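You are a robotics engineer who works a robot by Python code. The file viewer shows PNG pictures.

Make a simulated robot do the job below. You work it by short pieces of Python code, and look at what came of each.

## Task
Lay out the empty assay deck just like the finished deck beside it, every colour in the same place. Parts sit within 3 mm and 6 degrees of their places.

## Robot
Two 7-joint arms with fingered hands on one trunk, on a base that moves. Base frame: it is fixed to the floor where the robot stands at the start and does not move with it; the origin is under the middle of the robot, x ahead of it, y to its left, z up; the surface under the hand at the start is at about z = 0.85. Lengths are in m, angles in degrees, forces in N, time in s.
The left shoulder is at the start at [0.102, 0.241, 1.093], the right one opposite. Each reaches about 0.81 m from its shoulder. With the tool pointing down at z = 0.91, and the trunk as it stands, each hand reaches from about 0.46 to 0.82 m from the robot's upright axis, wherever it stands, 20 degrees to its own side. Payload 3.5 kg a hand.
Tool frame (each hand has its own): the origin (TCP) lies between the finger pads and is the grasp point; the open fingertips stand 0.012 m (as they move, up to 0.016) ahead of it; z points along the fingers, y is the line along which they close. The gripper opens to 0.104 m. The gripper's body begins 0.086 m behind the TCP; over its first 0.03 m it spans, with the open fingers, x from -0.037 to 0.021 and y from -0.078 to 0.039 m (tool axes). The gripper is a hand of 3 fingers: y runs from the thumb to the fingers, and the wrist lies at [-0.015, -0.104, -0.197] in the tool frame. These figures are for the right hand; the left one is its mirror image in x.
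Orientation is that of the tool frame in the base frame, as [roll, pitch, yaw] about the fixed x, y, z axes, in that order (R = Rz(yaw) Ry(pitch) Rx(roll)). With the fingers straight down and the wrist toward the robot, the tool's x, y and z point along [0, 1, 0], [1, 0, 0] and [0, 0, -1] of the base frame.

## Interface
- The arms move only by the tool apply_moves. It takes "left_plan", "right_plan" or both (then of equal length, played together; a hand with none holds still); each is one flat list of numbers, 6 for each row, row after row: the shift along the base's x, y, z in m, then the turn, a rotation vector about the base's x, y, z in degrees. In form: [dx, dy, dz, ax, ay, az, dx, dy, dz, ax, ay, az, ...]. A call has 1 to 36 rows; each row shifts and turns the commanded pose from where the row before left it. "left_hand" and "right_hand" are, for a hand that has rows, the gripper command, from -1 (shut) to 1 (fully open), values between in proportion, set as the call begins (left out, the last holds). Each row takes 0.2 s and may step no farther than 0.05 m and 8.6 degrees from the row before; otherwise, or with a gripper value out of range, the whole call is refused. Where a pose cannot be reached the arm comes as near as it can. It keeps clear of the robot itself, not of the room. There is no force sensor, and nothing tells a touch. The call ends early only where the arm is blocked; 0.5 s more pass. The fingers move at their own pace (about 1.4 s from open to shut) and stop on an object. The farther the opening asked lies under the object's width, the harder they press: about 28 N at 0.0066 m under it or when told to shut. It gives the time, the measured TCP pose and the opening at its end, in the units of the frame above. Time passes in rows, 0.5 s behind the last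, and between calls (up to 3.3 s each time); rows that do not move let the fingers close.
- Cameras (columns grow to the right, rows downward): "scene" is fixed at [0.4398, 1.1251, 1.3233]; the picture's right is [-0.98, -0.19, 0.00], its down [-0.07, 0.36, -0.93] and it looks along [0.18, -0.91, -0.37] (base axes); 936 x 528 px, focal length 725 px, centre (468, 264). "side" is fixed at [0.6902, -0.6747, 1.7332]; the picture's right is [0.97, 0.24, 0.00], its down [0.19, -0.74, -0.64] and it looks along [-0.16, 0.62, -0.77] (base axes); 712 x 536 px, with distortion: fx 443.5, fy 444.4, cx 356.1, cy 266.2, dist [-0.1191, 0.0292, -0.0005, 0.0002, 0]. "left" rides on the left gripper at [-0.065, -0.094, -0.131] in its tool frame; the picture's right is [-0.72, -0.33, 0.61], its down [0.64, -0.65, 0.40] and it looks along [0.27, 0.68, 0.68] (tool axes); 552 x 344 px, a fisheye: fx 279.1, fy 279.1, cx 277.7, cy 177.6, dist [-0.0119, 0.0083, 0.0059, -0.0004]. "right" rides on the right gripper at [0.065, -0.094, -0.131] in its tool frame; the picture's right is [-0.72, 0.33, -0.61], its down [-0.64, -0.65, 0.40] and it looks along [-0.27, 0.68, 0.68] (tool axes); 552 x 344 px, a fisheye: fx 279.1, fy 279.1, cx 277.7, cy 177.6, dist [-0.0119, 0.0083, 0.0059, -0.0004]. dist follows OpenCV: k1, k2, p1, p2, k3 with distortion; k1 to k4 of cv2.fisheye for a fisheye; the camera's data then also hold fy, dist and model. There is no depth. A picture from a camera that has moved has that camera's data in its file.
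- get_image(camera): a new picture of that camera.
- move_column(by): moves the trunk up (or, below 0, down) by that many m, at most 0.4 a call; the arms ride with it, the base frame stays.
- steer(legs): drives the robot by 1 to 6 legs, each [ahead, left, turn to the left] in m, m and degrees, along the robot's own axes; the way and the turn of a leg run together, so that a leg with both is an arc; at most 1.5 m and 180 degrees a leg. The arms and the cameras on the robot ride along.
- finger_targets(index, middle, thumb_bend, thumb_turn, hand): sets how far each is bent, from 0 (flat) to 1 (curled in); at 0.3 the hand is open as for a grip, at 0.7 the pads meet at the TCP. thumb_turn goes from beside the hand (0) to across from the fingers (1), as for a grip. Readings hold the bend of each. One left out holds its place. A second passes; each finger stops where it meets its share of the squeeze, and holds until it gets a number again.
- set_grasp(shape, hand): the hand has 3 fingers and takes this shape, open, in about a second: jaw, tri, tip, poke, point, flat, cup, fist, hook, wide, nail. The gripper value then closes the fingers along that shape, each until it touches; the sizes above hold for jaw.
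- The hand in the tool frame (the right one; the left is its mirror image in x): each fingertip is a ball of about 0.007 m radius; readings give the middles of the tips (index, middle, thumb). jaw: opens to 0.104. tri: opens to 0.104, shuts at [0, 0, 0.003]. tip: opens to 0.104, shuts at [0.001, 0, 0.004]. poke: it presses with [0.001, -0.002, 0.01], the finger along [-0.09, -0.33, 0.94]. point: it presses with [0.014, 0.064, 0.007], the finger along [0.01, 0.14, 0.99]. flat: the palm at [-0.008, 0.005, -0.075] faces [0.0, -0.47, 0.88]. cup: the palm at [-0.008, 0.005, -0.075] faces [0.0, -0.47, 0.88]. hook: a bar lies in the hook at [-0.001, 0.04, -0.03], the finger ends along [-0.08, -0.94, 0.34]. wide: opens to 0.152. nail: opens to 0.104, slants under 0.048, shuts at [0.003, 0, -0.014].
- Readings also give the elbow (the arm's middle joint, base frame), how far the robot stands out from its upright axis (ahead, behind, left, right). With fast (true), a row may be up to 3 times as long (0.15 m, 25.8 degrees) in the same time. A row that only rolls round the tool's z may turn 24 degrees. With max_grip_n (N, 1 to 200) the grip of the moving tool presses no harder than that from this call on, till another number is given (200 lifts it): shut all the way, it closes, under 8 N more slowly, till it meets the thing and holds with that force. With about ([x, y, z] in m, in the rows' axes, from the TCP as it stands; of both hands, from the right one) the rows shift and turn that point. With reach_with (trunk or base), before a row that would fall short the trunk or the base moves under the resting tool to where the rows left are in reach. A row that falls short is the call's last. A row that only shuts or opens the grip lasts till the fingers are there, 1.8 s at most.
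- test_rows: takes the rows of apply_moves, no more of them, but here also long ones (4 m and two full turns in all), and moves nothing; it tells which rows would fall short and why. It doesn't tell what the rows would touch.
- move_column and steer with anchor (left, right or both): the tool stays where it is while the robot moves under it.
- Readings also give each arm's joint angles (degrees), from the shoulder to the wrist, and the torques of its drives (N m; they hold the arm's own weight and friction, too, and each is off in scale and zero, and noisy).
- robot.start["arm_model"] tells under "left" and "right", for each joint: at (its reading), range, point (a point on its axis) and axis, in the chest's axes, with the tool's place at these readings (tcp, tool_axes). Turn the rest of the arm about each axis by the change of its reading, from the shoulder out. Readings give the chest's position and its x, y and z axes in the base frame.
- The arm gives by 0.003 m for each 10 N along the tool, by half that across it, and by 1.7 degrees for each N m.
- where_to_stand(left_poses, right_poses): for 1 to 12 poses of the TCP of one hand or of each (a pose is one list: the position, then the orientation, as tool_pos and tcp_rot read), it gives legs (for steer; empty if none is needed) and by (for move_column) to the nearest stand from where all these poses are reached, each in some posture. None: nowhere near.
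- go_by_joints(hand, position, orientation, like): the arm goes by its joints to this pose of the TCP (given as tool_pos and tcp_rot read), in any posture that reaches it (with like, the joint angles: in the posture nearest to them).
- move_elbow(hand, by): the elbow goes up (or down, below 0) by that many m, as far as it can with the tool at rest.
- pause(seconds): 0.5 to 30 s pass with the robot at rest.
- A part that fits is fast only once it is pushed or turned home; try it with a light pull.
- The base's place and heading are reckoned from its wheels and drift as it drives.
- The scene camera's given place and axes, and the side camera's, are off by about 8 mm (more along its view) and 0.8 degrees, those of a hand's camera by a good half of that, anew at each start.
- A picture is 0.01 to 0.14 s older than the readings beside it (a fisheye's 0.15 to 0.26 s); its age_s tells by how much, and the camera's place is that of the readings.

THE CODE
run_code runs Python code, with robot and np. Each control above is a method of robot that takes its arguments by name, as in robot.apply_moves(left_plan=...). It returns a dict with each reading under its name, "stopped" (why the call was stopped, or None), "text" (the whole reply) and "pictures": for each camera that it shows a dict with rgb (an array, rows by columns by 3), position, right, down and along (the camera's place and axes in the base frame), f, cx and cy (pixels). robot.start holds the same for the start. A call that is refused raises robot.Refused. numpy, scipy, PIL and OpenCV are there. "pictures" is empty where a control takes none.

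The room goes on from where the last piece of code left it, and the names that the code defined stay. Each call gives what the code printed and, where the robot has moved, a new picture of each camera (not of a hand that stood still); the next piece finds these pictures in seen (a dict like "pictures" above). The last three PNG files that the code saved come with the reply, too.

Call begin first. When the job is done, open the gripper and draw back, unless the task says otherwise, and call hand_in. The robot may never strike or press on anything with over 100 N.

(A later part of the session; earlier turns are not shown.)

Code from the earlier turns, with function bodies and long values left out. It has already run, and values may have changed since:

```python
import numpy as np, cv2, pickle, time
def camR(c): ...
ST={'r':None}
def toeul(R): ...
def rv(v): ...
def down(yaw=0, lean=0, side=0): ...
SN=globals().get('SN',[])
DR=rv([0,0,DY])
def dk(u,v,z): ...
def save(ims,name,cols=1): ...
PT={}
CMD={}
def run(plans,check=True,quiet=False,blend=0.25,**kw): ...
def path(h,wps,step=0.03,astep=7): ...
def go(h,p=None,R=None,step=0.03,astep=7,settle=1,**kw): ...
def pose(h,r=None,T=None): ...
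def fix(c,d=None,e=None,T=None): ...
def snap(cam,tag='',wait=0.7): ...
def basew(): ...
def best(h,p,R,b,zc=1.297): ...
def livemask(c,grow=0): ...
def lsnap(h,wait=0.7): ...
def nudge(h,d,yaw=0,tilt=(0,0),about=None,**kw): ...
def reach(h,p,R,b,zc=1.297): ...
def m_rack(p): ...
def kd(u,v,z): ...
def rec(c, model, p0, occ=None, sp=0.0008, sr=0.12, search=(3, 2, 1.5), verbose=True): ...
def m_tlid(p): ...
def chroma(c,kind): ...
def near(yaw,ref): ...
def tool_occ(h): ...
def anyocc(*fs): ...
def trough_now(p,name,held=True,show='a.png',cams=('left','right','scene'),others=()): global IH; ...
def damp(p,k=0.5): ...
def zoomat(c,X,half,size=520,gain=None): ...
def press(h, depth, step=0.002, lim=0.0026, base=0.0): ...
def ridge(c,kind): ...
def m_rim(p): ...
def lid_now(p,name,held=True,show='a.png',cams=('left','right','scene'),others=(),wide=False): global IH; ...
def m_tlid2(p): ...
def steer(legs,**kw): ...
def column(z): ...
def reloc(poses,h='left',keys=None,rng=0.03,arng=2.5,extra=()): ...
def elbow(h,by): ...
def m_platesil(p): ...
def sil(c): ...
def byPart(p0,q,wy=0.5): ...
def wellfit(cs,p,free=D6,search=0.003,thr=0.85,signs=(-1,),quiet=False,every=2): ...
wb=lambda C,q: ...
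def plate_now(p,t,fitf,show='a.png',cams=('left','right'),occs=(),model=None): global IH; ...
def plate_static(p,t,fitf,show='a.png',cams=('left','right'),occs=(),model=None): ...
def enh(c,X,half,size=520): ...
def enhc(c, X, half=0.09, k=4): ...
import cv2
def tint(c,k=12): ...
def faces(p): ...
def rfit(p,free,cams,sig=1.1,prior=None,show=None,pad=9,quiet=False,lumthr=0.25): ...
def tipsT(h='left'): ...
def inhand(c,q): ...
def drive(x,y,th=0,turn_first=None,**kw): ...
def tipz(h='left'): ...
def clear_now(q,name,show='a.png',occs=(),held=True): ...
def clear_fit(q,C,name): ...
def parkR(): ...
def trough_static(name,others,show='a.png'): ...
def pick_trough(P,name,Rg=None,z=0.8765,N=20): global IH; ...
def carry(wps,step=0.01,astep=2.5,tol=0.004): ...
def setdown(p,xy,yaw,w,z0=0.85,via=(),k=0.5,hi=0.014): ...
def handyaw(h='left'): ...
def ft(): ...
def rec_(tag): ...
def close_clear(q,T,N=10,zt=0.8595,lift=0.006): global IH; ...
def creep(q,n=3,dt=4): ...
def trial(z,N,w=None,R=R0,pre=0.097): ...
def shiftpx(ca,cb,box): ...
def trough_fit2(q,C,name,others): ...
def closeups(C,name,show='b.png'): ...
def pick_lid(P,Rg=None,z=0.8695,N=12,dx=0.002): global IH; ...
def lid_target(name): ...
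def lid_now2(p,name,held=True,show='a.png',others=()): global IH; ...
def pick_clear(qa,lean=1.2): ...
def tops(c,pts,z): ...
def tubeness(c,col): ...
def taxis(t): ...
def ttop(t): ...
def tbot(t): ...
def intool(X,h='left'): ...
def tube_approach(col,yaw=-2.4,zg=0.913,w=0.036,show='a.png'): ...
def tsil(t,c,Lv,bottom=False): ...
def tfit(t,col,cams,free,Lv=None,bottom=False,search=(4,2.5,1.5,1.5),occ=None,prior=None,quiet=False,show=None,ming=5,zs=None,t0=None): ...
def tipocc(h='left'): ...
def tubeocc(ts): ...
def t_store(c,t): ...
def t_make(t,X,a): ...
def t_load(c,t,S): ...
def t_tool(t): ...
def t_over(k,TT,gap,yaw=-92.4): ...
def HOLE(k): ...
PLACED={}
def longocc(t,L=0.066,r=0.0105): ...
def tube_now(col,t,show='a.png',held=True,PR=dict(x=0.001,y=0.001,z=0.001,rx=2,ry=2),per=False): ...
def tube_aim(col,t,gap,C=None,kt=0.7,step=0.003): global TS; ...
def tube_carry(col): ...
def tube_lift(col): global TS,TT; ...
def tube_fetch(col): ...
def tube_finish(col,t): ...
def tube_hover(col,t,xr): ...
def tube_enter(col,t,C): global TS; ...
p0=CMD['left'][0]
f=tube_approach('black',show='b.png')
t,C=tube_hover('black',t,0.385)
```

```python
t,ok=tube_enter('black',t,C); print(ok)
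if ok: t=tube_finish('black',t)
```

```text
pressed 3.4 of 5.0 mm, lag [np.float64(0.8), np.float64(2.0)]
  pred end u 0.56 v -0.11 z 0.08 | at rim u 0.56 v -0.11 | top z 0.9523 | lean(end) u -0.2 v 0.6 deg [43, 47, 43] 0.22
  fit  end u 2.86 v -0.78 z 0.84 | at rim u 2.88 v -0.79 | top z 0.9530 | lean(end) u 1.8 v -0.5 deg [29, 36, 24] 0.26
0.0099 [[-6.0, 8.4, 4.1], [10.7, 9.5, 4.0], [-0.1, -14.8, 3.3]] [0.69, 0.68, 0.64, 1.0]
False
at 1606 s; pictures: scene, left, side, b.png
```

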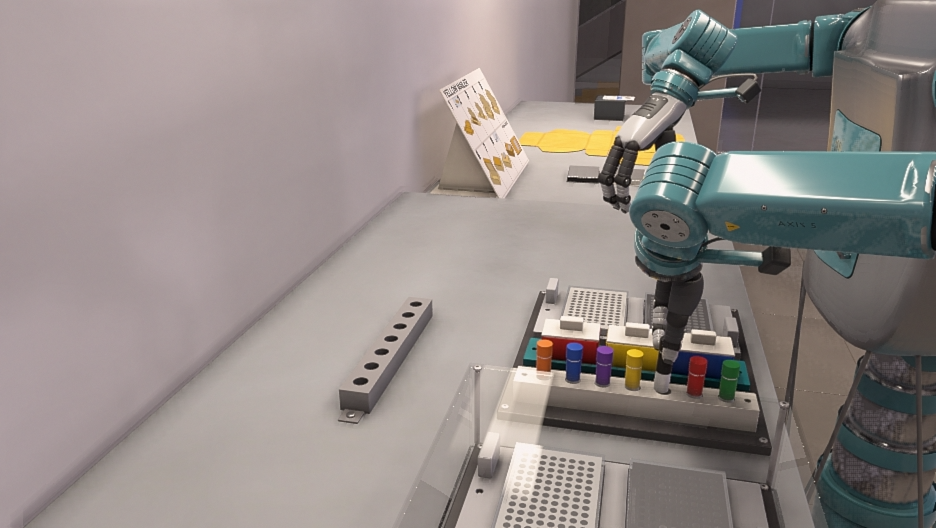

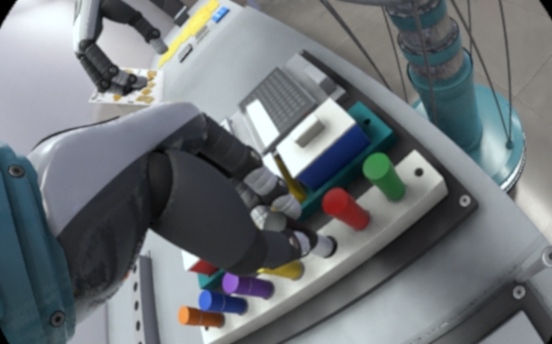

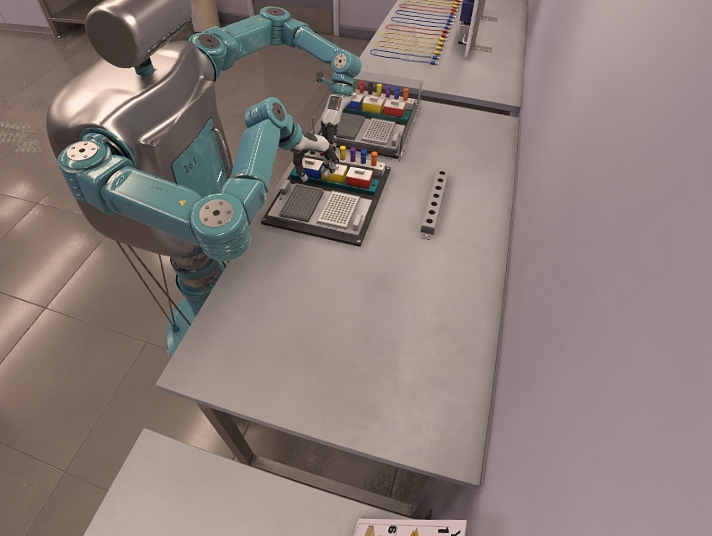

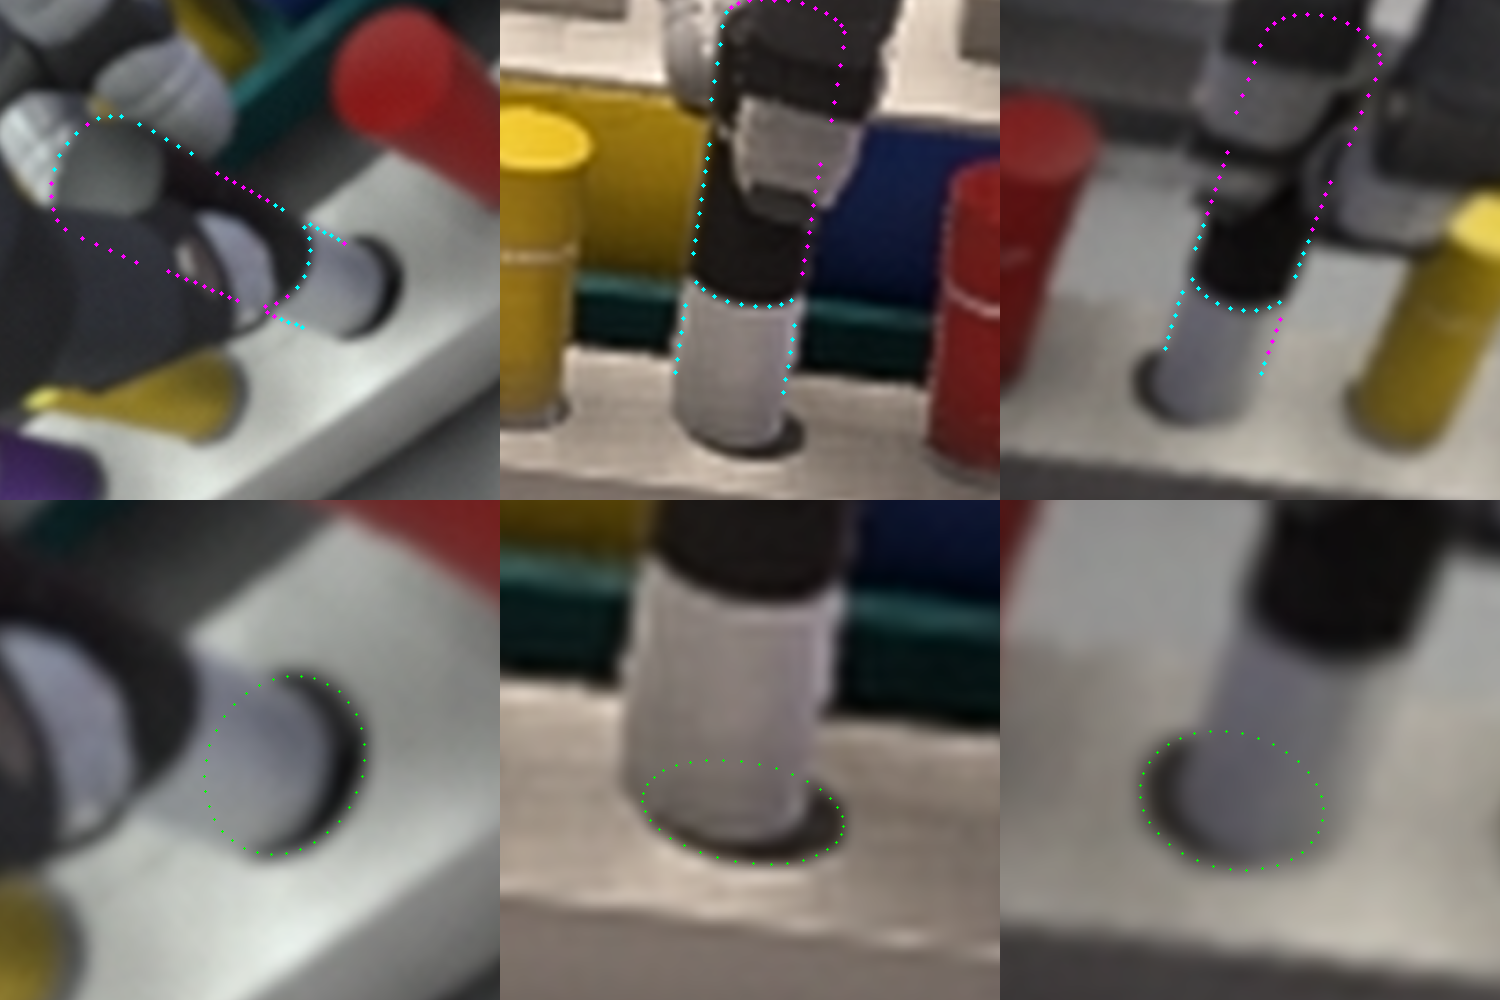

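```python
nudge('left',[0,0,0.0095],step=0.003,quiet=True)
t,C=tube_now('black',t,PR=dict(x=0.002,y=0.002,z=0.002,rx=3,ry=3)); print(*ft())
```

```text
pred end u 0.21 v -0.04 z 8.20 | at rim u 0.18 v 0.04 | top z 0.9604 | lean(end) u -0.2 v 0.6 deg [29, 36, 24] 0.26
  fit  end u 0.43 v -1.09 z 8.33 | at rim u 0.31 v -1.17 | top z 0.9605 | lean(end) u -0.8 v -0.6 deg [39, 53, 43] 0.20
0.0098 [[-6.0, 8.4, 4.1], [10.7, 9.5, 4.0], [-0.1, -14.8, 3.3]] [0.69, 0.68, 0.64, 1.0]
at 1607 s; pictures: scene, left, side, a.png
```

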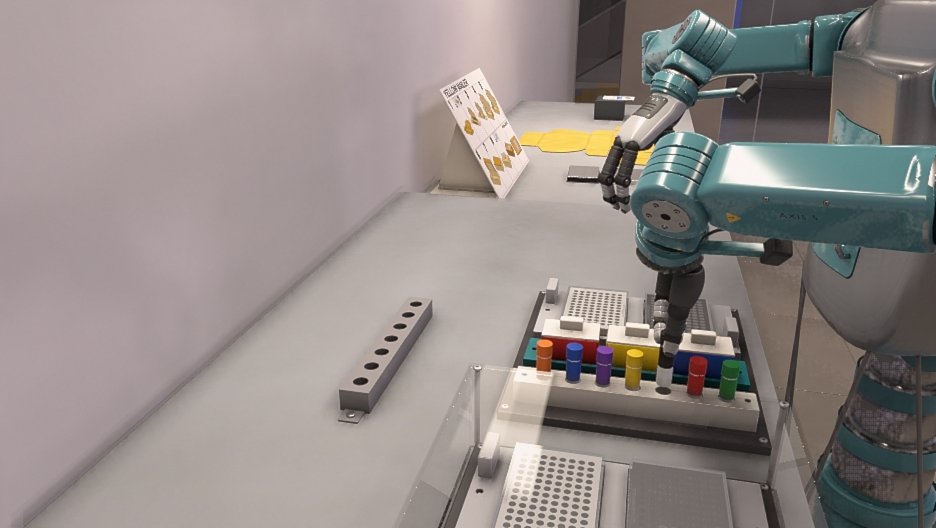

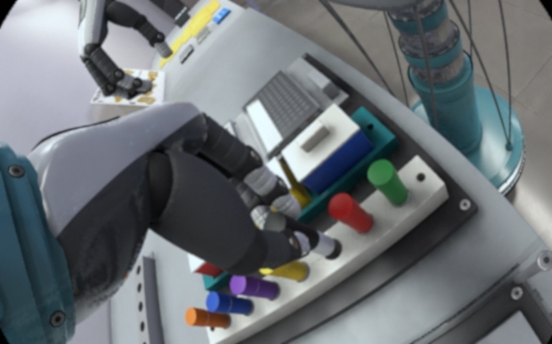

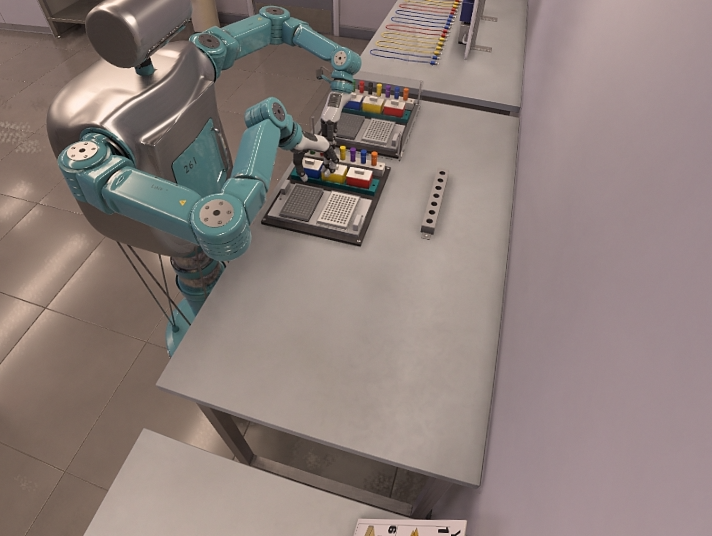

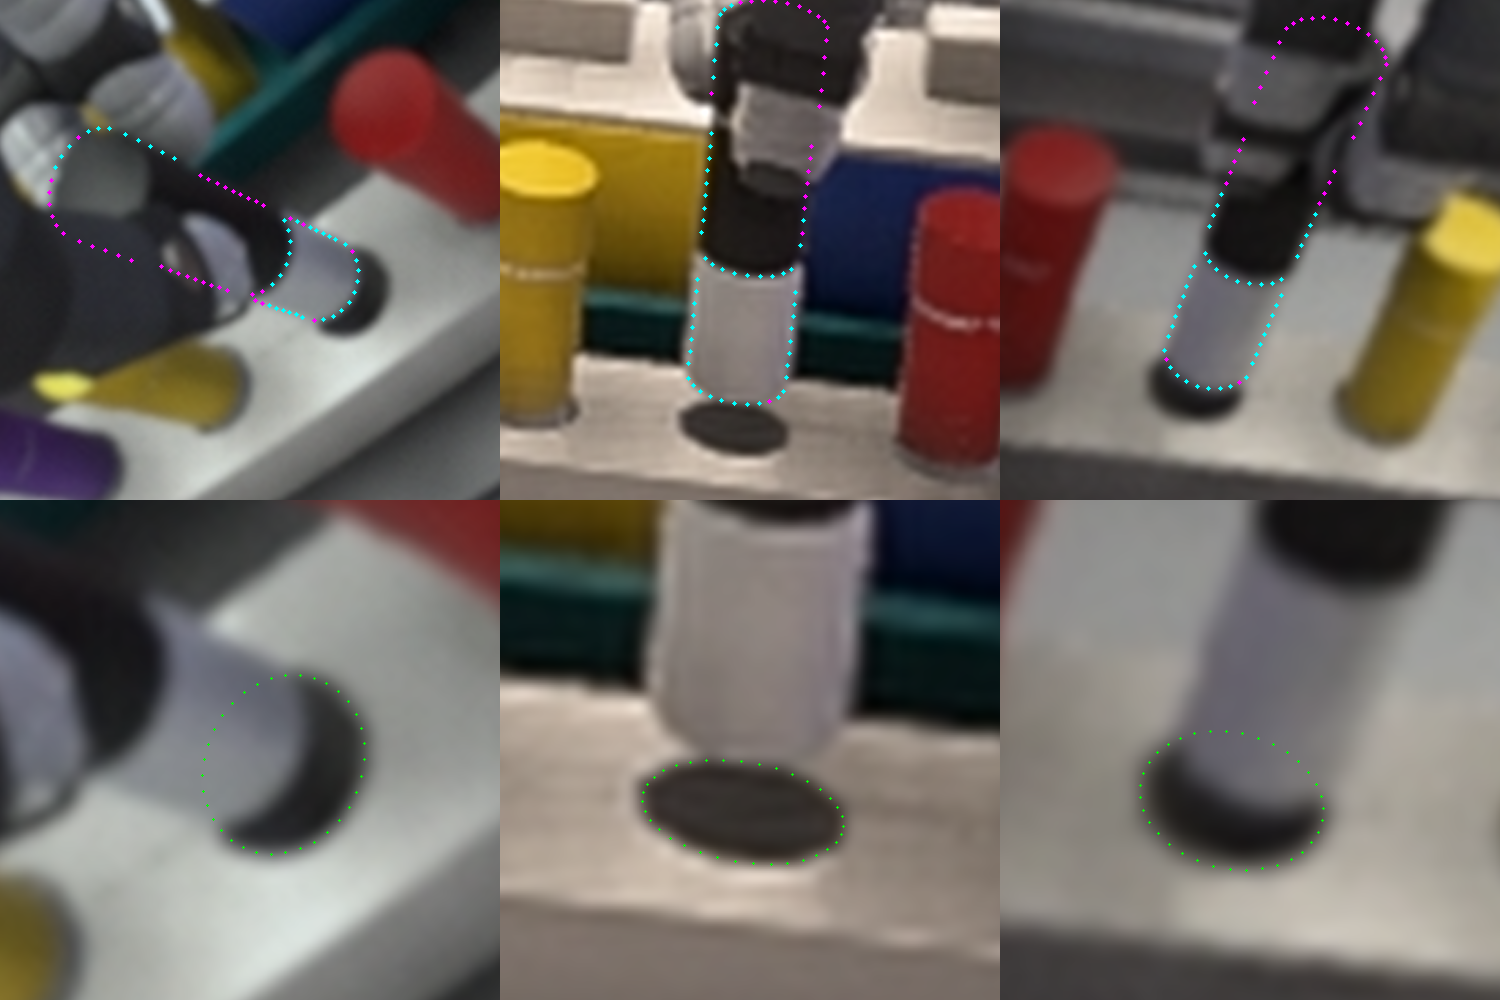

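```python
TS=t_store(C[0],t)
nudge('left',DR@[-0.0006,0.0012,-0.0058],step=0.002,quiet=True)
t,C=tube_now('black',t); print(*ft())
```

```text
pred end u -0.47 v -0.33 z 2.61 | at rim u -0.51 v -0.36 | top z 0.9548 | lean(end) u -0.8 v -0.6 deg [39, 53, 43] 0.20
  fit  end u -0.40 v -0.12 z 2.85 | at rim u -0.43 v -0.15 | top z 0.9551 | lean(end) u -0.7 v -0.5 deg [29, 38, 30] 0.27
0.0093 [[-6.0, 8.4, 4.1], [10.7, 9.5, 4.0], [-0.1, -14.8, 3.3]] [0.68, 0.68, 0.64, 1.0]
at 1609 s; pictures: scene, left, side, a.png
```

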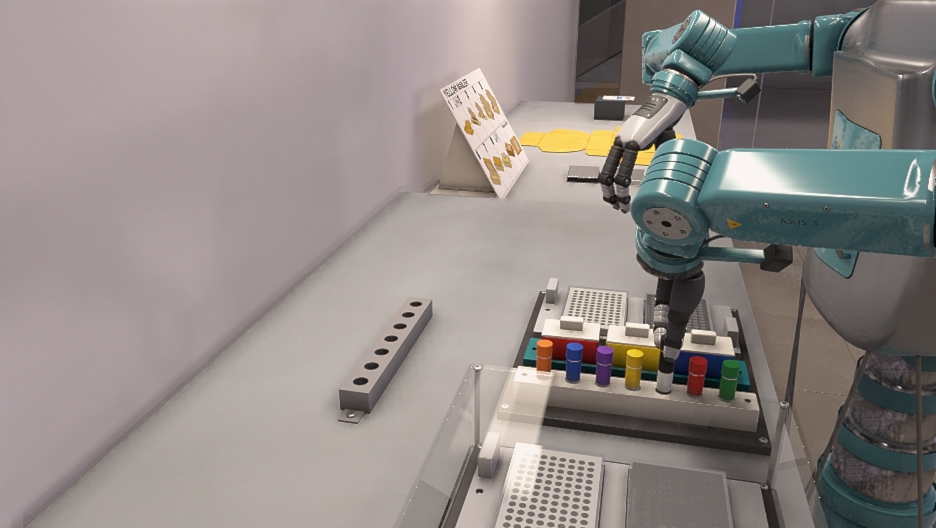

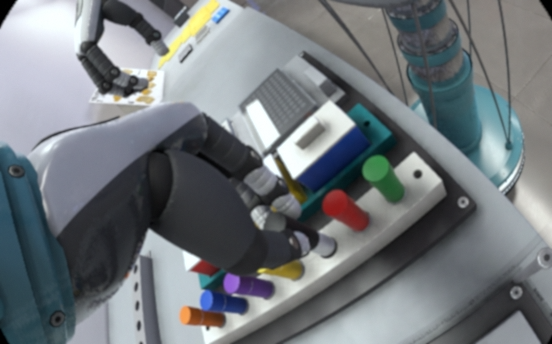

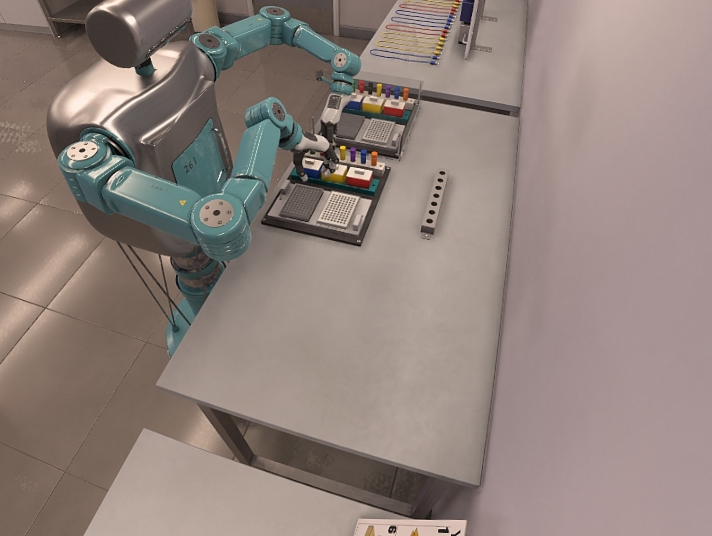

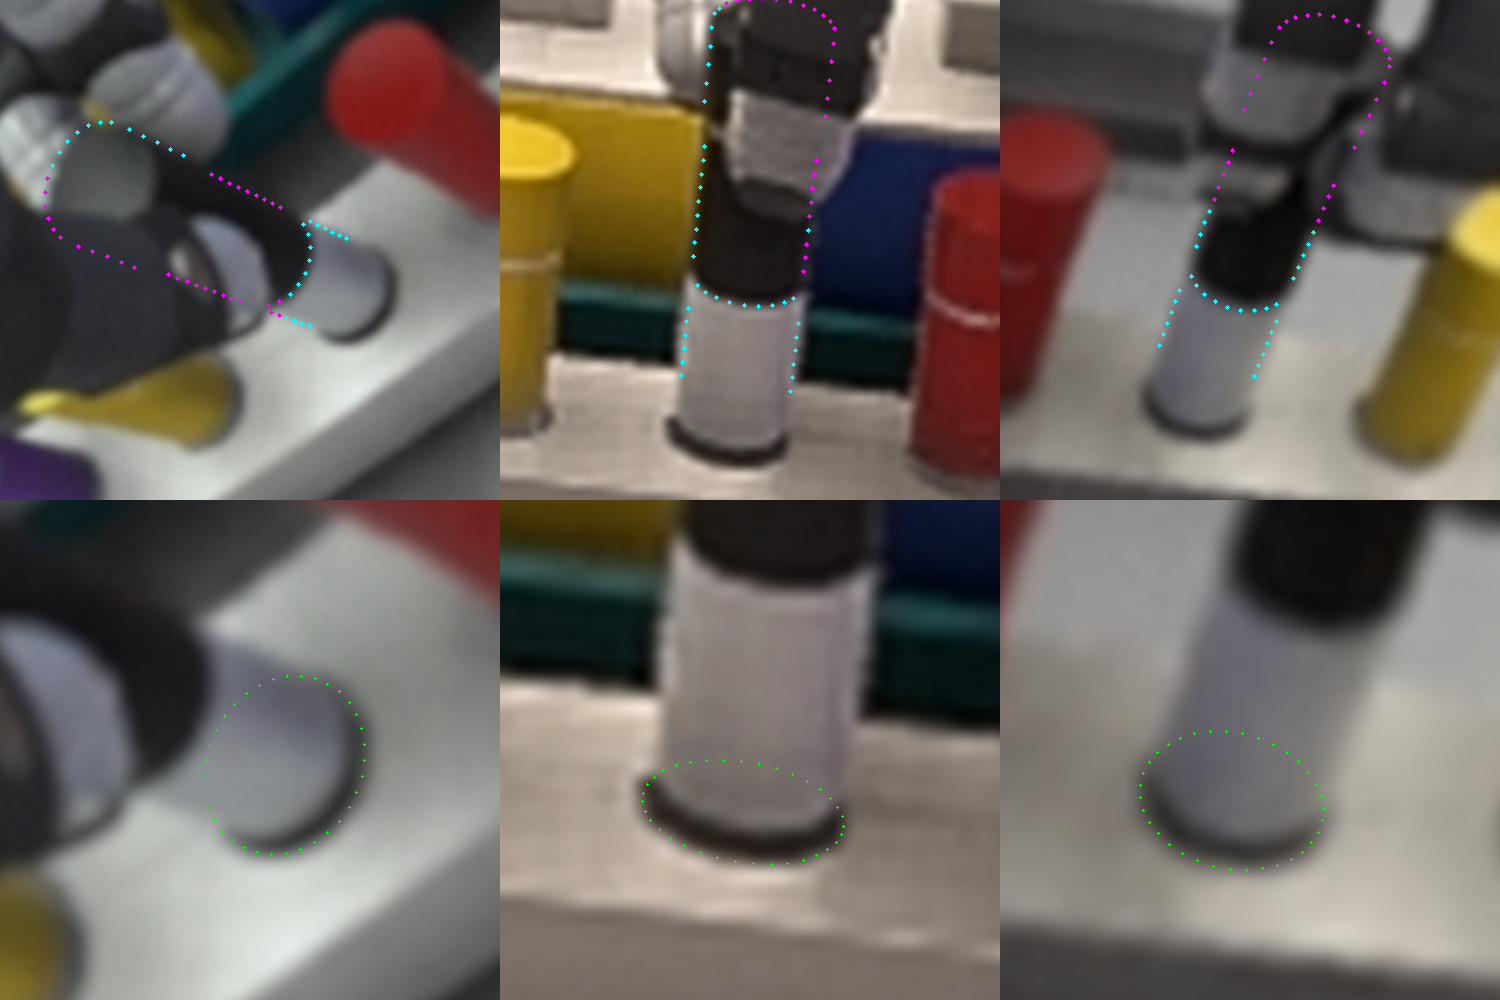

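```python
nudge('left',DR@[0.0001,0.0003,0],quiet=True)
done,lag=press('left',0.0062,step=0.00125,lim=0.002)
t,C=tube_now('black',t,show='b.png'); e=tbot(t)-HOLE(2); print(*ft())
if e[2]<-0.002 and np.hypot(e[0],e[1])<0.0013: t=tube_finish('black',t)
```

```text
pressed 6.2 of 6.2 mm, lag [np.float64(1.5), np.float64(0.9), np.float64(0.2), np.float64(-0.3), np.float64(0.4)]
  pred end u -0.43 v 0.72 z -3.10 | at rim u -0.38 v 0.75 | top z 0.9491 | lean(end) u -0.9 v -0.6 deg [29, 38, 30] 0.27
  fit  end u 0.55 v 0.92 z -2.93 | at rim u 0.50 v 0.94 | top z 0.9493 | lean(end) u 1.0 v -0.5 deg [32, 33, 27] 0.23
0.0092 [[-7.3, 9.2, 3.9], [11.1, 9.7, 3.0], [-0.1, -14.8, 3.3]] [0.68, 0.68, 0.64, 1.0]
  pressed 17.8 of 17.8 mm, lag [np.float64(0.9), np.float64(0.4), np.float64(1.1), np.float64(0.8), np.float64(0.0), np.float64(1.4)]
0.0339 [[-6.1, 24.1, 4.1], [10.6, 23.8, 3.6], [0.9, -25.2, 2.8]] [0.57, 0.57, 0.57, 1.0]
  fit  end u -0.44 v 0.04 z -20.71 | at rim u -0.20 v 0.14 | top z 0.9315 | lean(end) u -0.6 v -0.3 deg [25, 36, 31] 0.18
at 1621 s; pictures: scene, left, side, b.png, a.png
```

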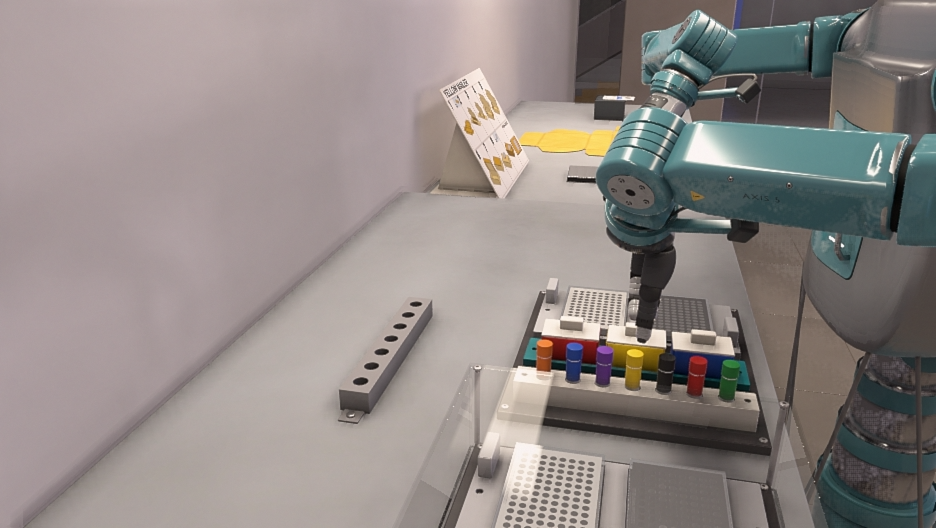

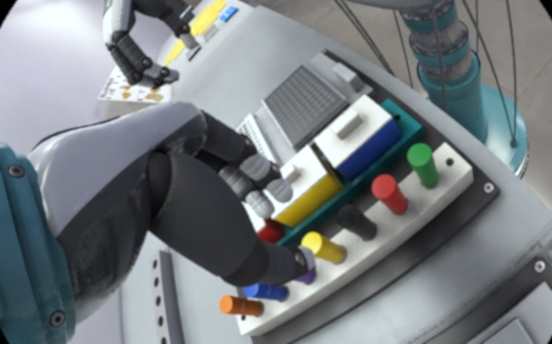

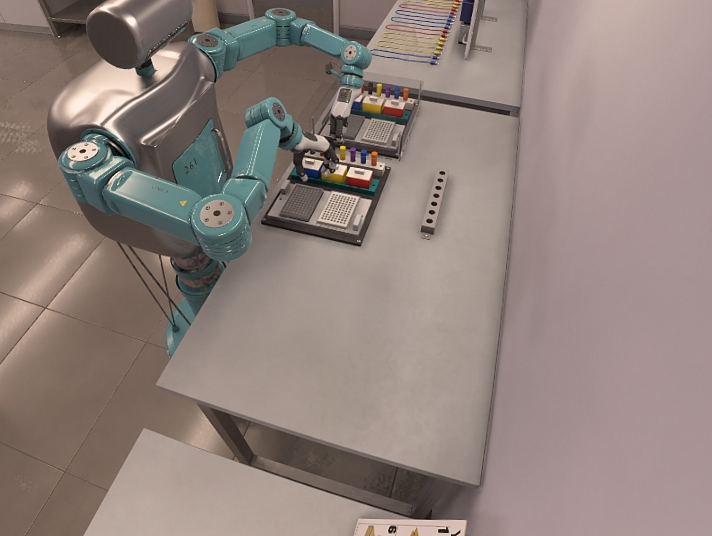

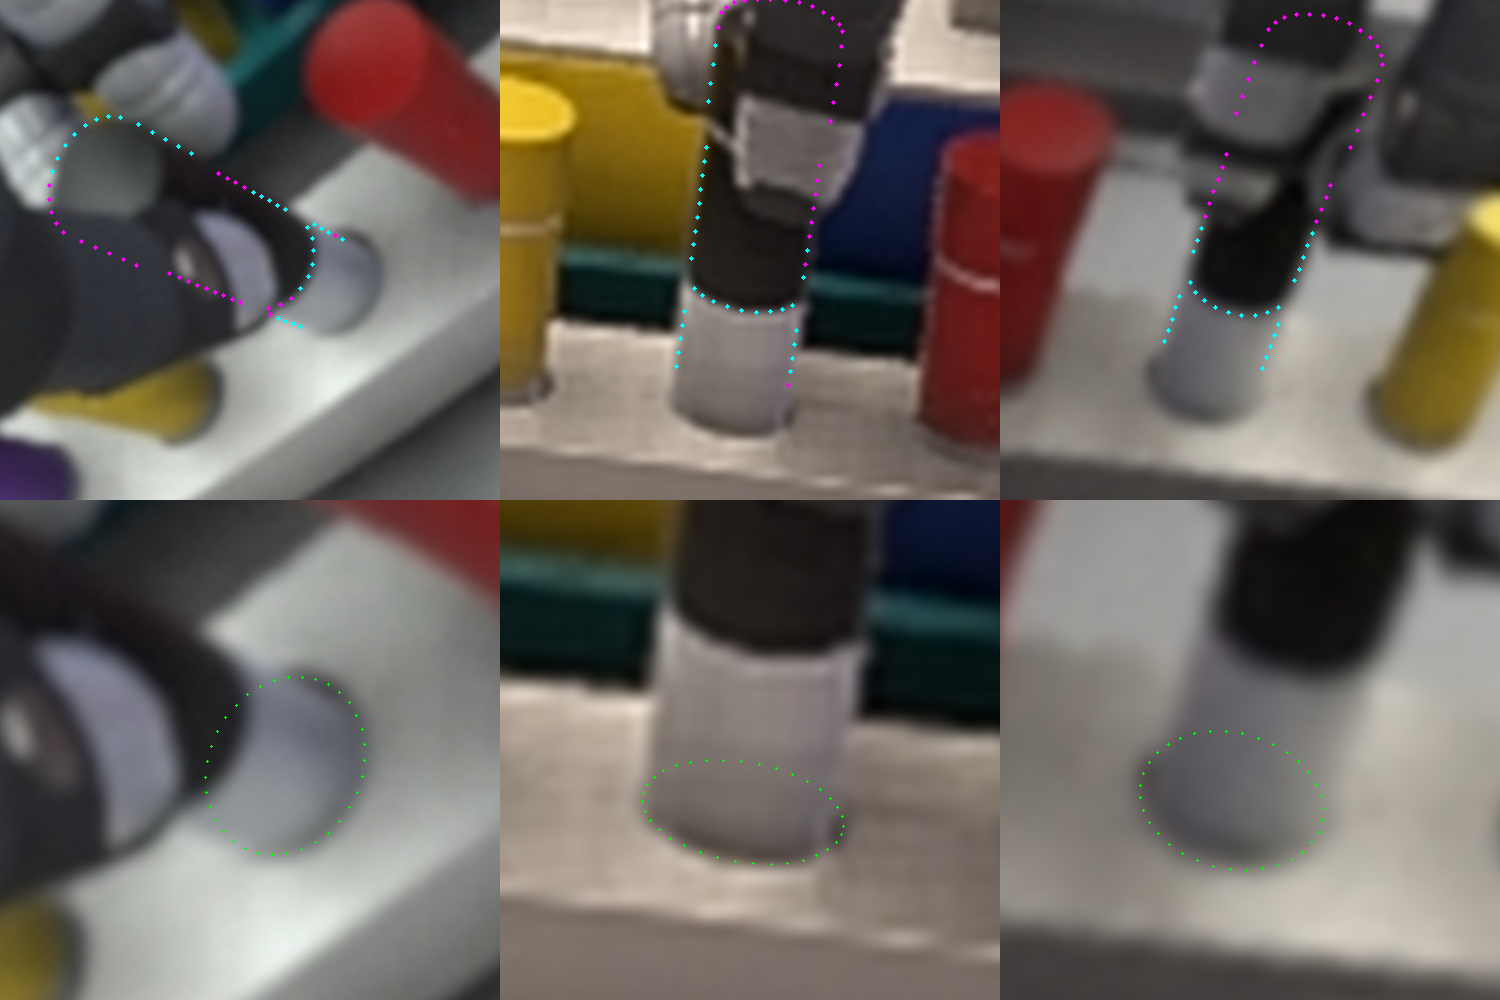

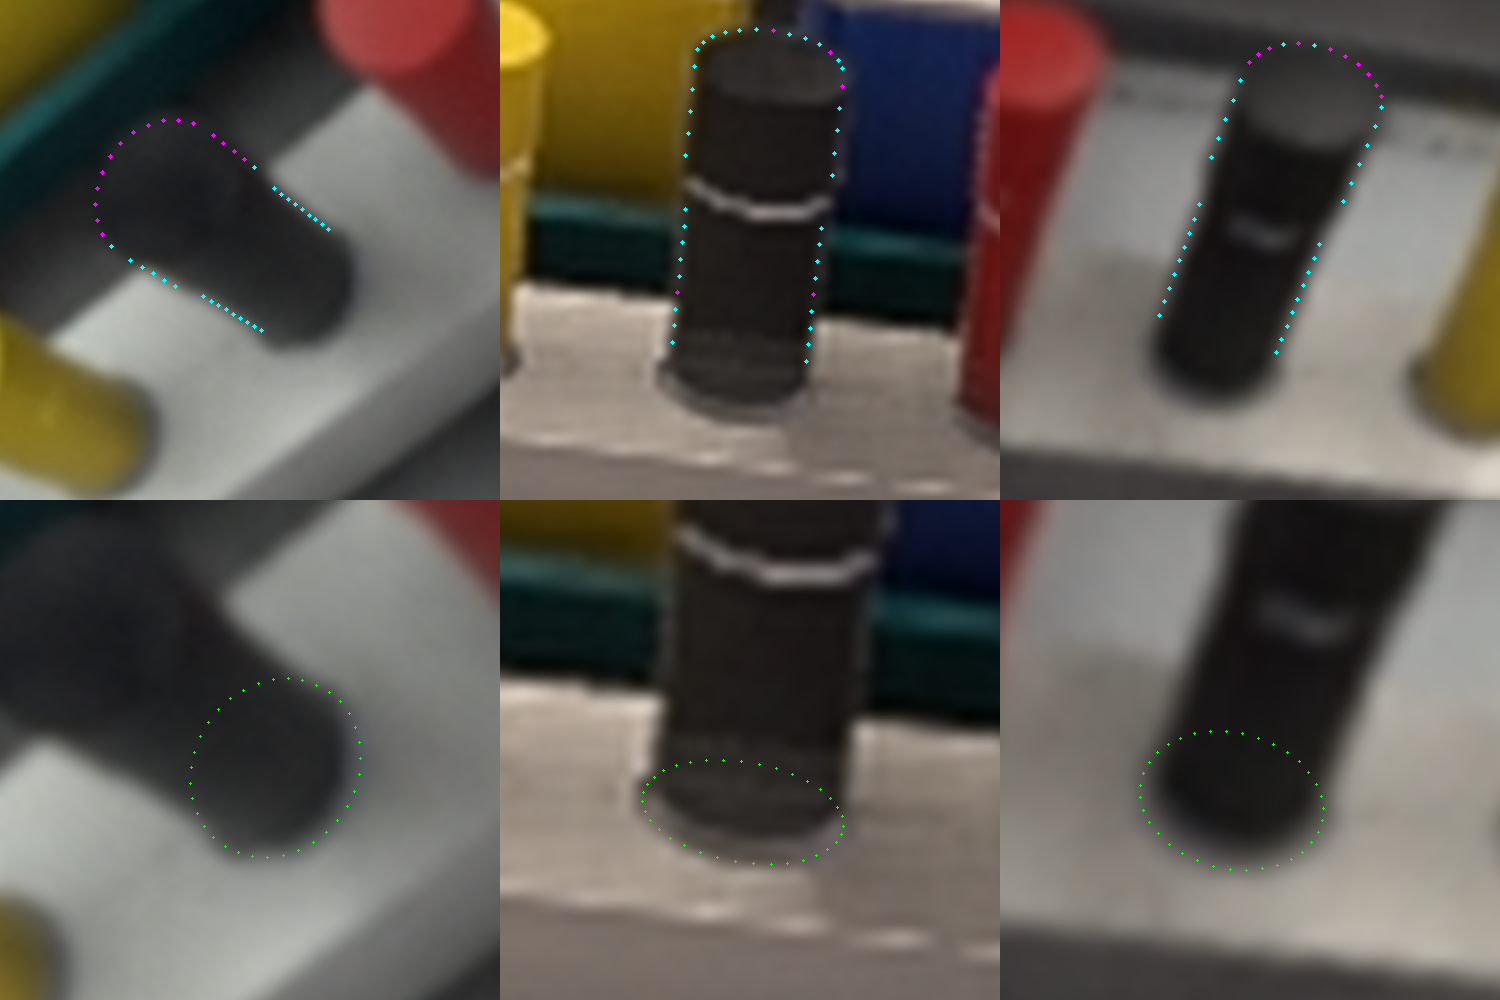

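```python
o1=kd(0,0,0); o2=dk(0,0,0); ex=kd(1,0,0)-o1; a1=np.degrees(np.arctan2(ex[1],ex[0])); ex=dk(1,0,0)-o2; a2=np.degrees(np.arctan2(ex[1],ex[0])); print(o1,a1,o2,a2)
AK=rv([0,0,a2-a1]); MP={}
for i in range(47,54):
    p,R=pose('left',SN[i]['st'],SN[i]['TW']); p2=AK@(p-o1)+o2; R2=AK@R; MP[i]=(p2,R2); bb=best('left',p2,R2,basew(),1.215)
    print(i,np.round(p2,3),np.round(toeul(R2),1),SN[i]['st']['left_grip_width'],reach('left',p2,R2,basew(),1.215),bb[:1])
```

```text
[0.4087 0.6611 0.    ] -2.368425643392346 [0.3816 0.2622 0.    ] -2.4199999999999995
Traceback (most recent call last):
  File "code247", line 4, in <module>
    p,R=pose('left',SN[i]['st'],SN[i]['TW']); p2=AK@(p-o1)+o2; R2=AK@R; MP[i]=(p2,R2); bb=best('left',p2,R2,basew(),1.215)
                                ~~~~~^^^^^^
KeyError: 'TW'
at 1621 s; pictures: none, as the robot has not moved
```

```python
c0=lsnap('left'); p0,R0=pose('left'); Rc=camR(c0).T; relR=Rc.T@R0; relp=Rc.T@(p0-c0['position'])
for i in range(47,54):
    c=fix(SN[i]); Rc=camR(c).T; p=c['position']+Rc@relp; R=Rc@relR; p2=AK@(p-o1)+o2; R2=AK@R; MP[i]=(p2,R2); bb=best('left',p2,R2,basew(),1.215)
    print(i,np.round(p2,3),np.round(toeul(R2),1),SN[i]['st']['left_grip_width'],reach('left',p2,R2,basew(),1.215),bb[:1])
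save([cv2.resize(SN[i]['rgb'],None,fx=1.1,fy=1.1) for i in range(47,53)],'a.png',3)
```

```text
47 [0.333 0.257 1.121] [179.8   0.  135. ] 0.1033 0.255 [(4, [143, 35, -107, 140, 99, -100, 140])]
48 [0.272 0.36  1.08 ] [179.8   0.1 134.9] 0.1033 0.153 []
49 [0.273 0.321 1.082] [179.7   0.  100.1] 0.1033 0.136 []
50 [0.333 0.119 1.08 ] [170.3   0.2 159.7] 0.1033 0.388 [(6, [145, -12, -116, 108, 121, -96, 166])]
51 [0.392 0.099 1.102] [-165.5    0.   120.1] 0.1033 0.384 [(25, [128, 15, -101, 109, 98, -90, 121])]
52 [0.391 0.049 1.079] [-179.8  -20.    89.5] 0.1033 0.4 [(18, [130, -5, -104, 105, 85, -93, 98])]
53 [0.374 0.052 1.102] [179.7  15.2  60.1] 0.1033 0.316 [(18, [102, 29, -78, 126, 71, -73, 75])]
at 1622 s; pictures: scene, side, a.png
```

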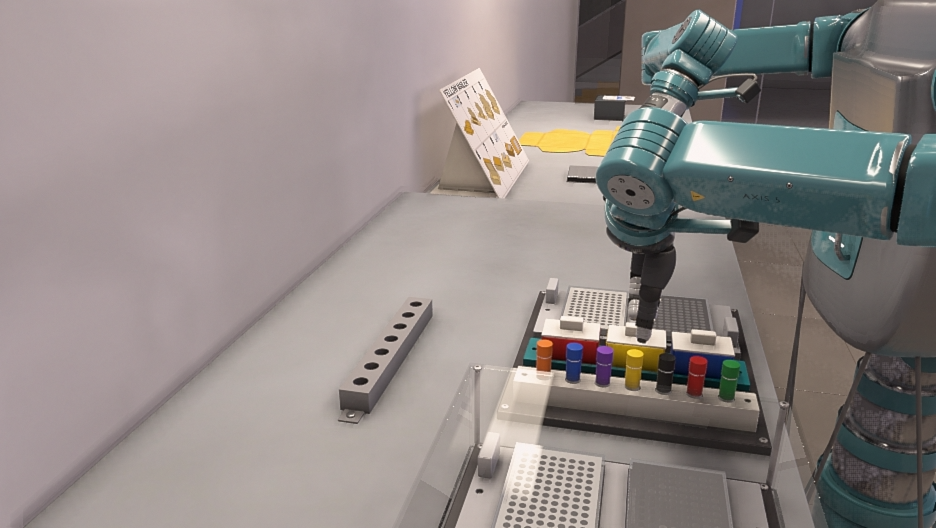

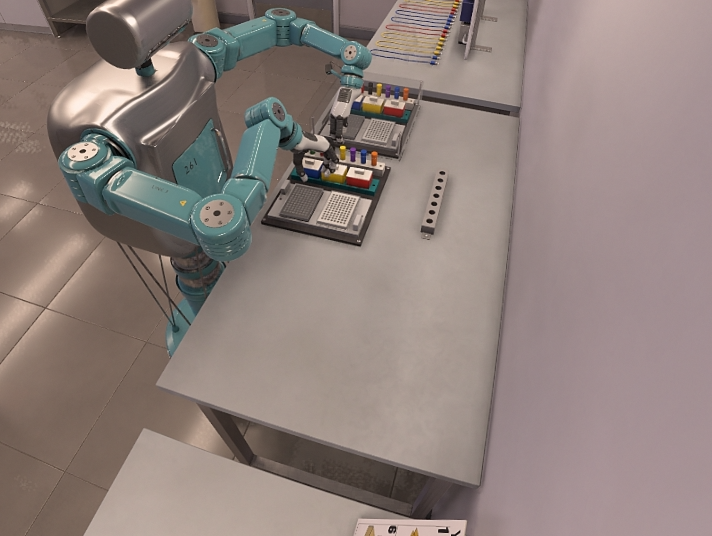

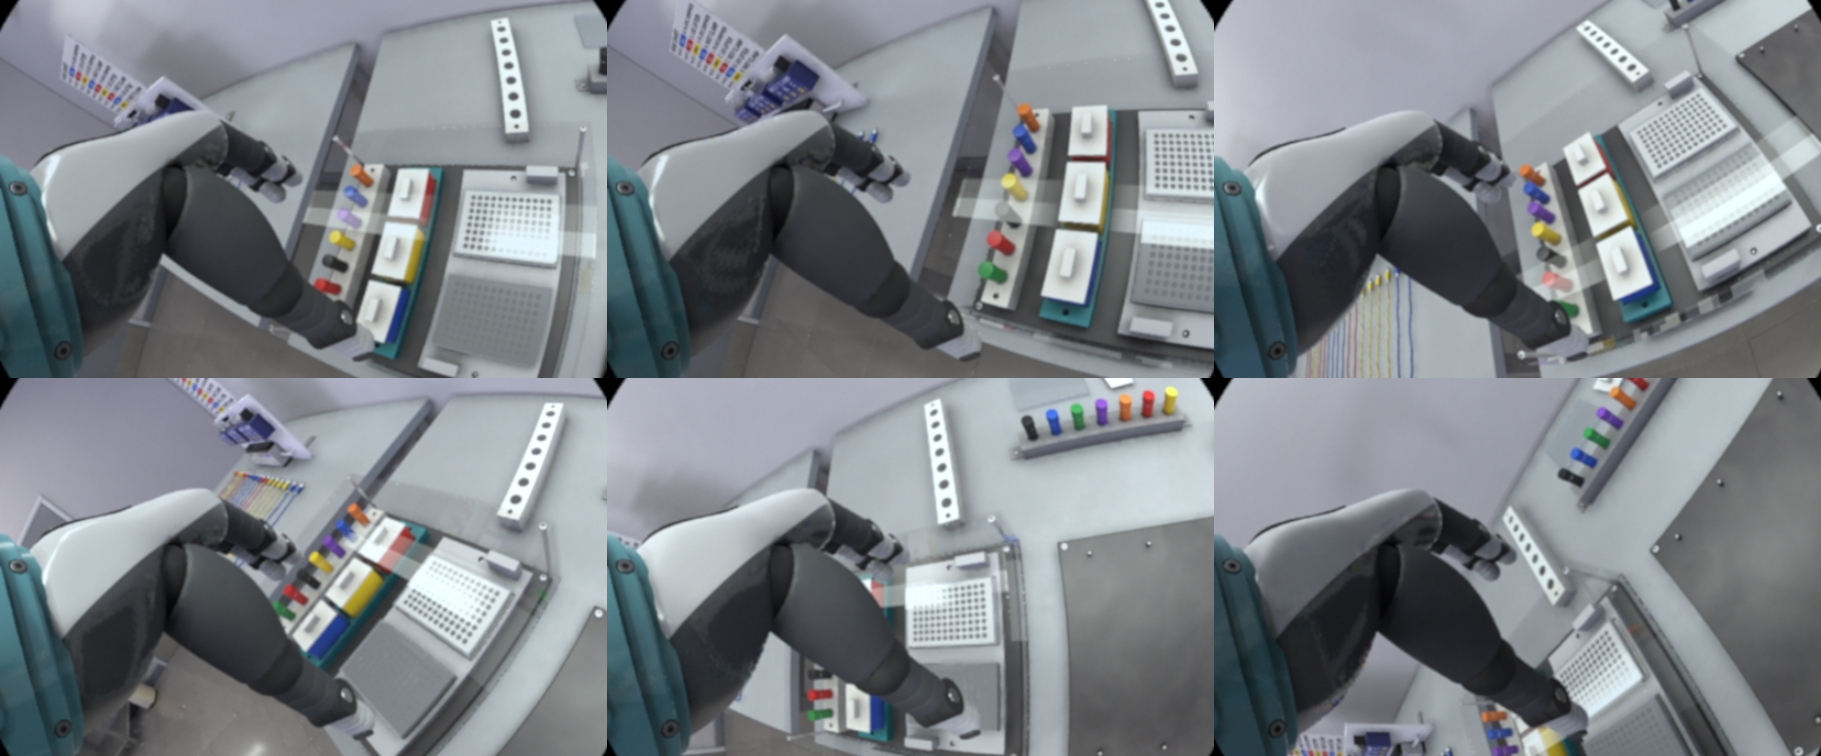

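```python
def toref(p):
    X=AK.T@(np.array([p['x'],p['y'],p['z']])-o2)+o1; q=dict(p,x=X[0],y=X[1],z=X[2])
    if 'yaw' in p: q['yaw']=p['yaw']+a1-a2
    return q
RT={k:toref(dict(v,rx=0,ry=0)) for k,v in PLACED.items()}
oc=anyocc(*[longocc(v,0.045) for v in RT.values()])
RC=[rec(fix(SN[i]),m_rack,toref(PT['rack']),oc) for i in (47,48,49,50)]
for c,i in zip(RC,(47,48,49,50)):
    try: c['mask']=livemask(fix(SN[i]))
    except Exception as e: c['mask']=None
for col,t in RT.items():
    f=tfit(t,col,RC,['x','y','z'],Lv=0.036,search=(4,3,2),quiet=True); print(col,'reference minus mine (mm)',np.round((ttop(f)-ttop(t))*1000,1),f['_n'])
print({k:{a:round(float(b),4) for a,b in v.items() if a in('x','y','z','yaw')} for k,v in PT.items()})
```

```text
rec left [-1.2  2.2  0. ] [ 0.   -0.    0.04] n 59 med 0.10
  rec left [ 0.8  1.3 -0. ] [-0.    0.    0.27] n 82 med 0.11
  rec left [0.1 0.6 0. ] [-0.  -0.   0.1] n 48 med 0.11
  rec left [-0.8  1.   0. ] [-0.   -0.    0.02] n 70 med 0.10
yellow reference minus mine (mm) [-0.2  0.9  0.1] [37, 37, 37, 28]
red reference minus mine (mm) [ 0.3  1.2 -0.3] [37, 37, 37, 37]
orange reference minus mine (mm) [-0.   1.2 -0.8] [37, 37, 30, 37]
purple reference minus mine (mm) [ 0.3  1.1 -0.5] [37, 37, 37, 37]
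green reference minus mine (mm) [ 0.8  2.2 -2.2] [0, 37, 12, 33]
blue reference minus mine (mm) [ 0.2  0.9 -0.3] [37, 37, 37, 37]
black reference minus mine (mm) [ 0.1 -0.   0.1] [37, 32, 36, 21]
{'yellow': {'x': 0.3831, 'y': 0.3125, 'z': 0.8683, 'yaw': -2.1295}, 'teal': {'x': 0.3834, 'y': 0.3123, 'z': 0.8625, 'yaw': -2.4295}, 'rack': {'x': 0.3868, 'y': 0.3923, 'z': 0.863, 'yaw': -2.2956}, 'carrier': {'x': 0.3786, 'y': 0.1824, 'z': 0.862, 'yaw': -2.3626}, 'white': {'x': 0.4338, 'y': 0.1806, 'z': 0.8695, 'yaw': 87.3794}, 'black': {'x': 0.3234, 'y': 0.1837, 'z': 0.8695, 'yaw': 87.7456}, 'clearA': {'x': 0.6672, 'y': -0.2832, 'z': 0.85, 'yaw': 86.1735}, 'lid1': {'x': 0.3823, 'y': 0.3128, 'z': 0.9084, 'yaw': -2.3509}, 'red': {'x': 0.4605, 'y': 0.309, 'z': 0.8683, 'yaw': -1.9295}, 'blue': {'x': 0.3065, 'y': 0.3155, 'z': 0.8683, 'yaw': -2.9295}, 'lid2': {'x': 0.3074, 'y': 0.3158, 'z': 0.9063, 'yaw': -1.8895}, 'lid3': {'x': 0.4603, 'y': 0.3089, 'z': 0.9061, 'yaw': -0.8592}, 'lidA': {'x': 0.3234, 'y': 0.1837, 'z': 0.8762, 'yaw': 87.7456}, 'clearB': {'x': 0.5814, 'y': -0.0094, 'z': 0.85, 'yaw': 73.9059}, 'lidB': {'x': 0.4338, 'y': 0.1806, 'z': 0.876, 'yaw': 87.3794}, 'stand': {'x': 0.6886, 'y': 0.3118, 'z': 0.85, 'yaw': 87.5523}}
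at 1622 s; pictures: none, as the robot has not moved
```

```python
go('left',[0.42,0.39,1.03],down(-90),quiet=True); go('left',[0.46,0.40,1.04],down(-65),quiet=True); go('right',[0.42,0.08,1.04],down(42),quiet=True)
FC=[lsnap('left'),lsnap('right',0)]; cS=snap('scene',wait=0)
print(PT['lid1'],PT['lid2'],PT['lid3'],PT['yellow'],sep='\n')
save([zoomat(cS,dk(0,0.05,0.9),0.15,900),zoomat(FC[1],dk(0,0.03,0.9),0.16,900)],'a.png',2)
```

```text
{'x': 0.38227411568047154, 'y': 0.31277651511882887, 'z': 0.9084082774276679, 'yaw': -2.3508750848941578, 'L': 0.06772557812399313, 'W': 0.04391703218645965, 'H': 0.006165906676135596, 'kl': 0.026366517990865836, 'kw': 0.011068894342266954, 'kh': 0.013208665780826887, '_n': 188, '_med': 0.26074757898074286, 'rx': 1.7413850911471658, 'ry': 0.28762373557028686, '_': 0}
{'L': 0.06772557812399313, 'W': 0.04391703218645965, 'H': 0.006165906676135596, 'kl': 0.026366517990865836, 'kw': 0.011068894342266954, 'kh': 0.013208665780826887, 'x': 0.3073937318650405, 'y': 0.31582791229541385, 'z': 0.9062875418115315, 'yaw': -1.889545244773681, '_n': 213, '_med': 0.16699866238927133, 'rx': -0.11498527410440003, 'ry': -0.3868343467160203}
{'L': 0.06772557812399313, 'W': 0.04391703218645965, 'H': 0.006165906676135596, 'kl': 0.026366517990865836, 'kw': 0.011068894342266954, 'kh': 0.013208665780826887, 'x': 0.46025062920206394, 'y': 0.30889360392980025, 'z': 0.9060826144787697, 'yaw': -0.8592284167933943, '_n': 181, '_med': 0.1272971427889894, 'rx': -0.06343062039297881, 'ry': -0.03242002314429903}
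{'x': 0.38313601814858395, 'y': 0.3124781476085328, 'z': 0.8683, 'yaw': -2.1295060000359483, 'L': 0.0662, 'W': 0.0426, 'H': 0.04123308513641799, 't': 0.0016407468404166586, '_n': 128, '_med': 0.1976099917846674, 'rx': 0, 'ry': 0}
at 1626 s; pictures: scene, right, left, side, a.png
```

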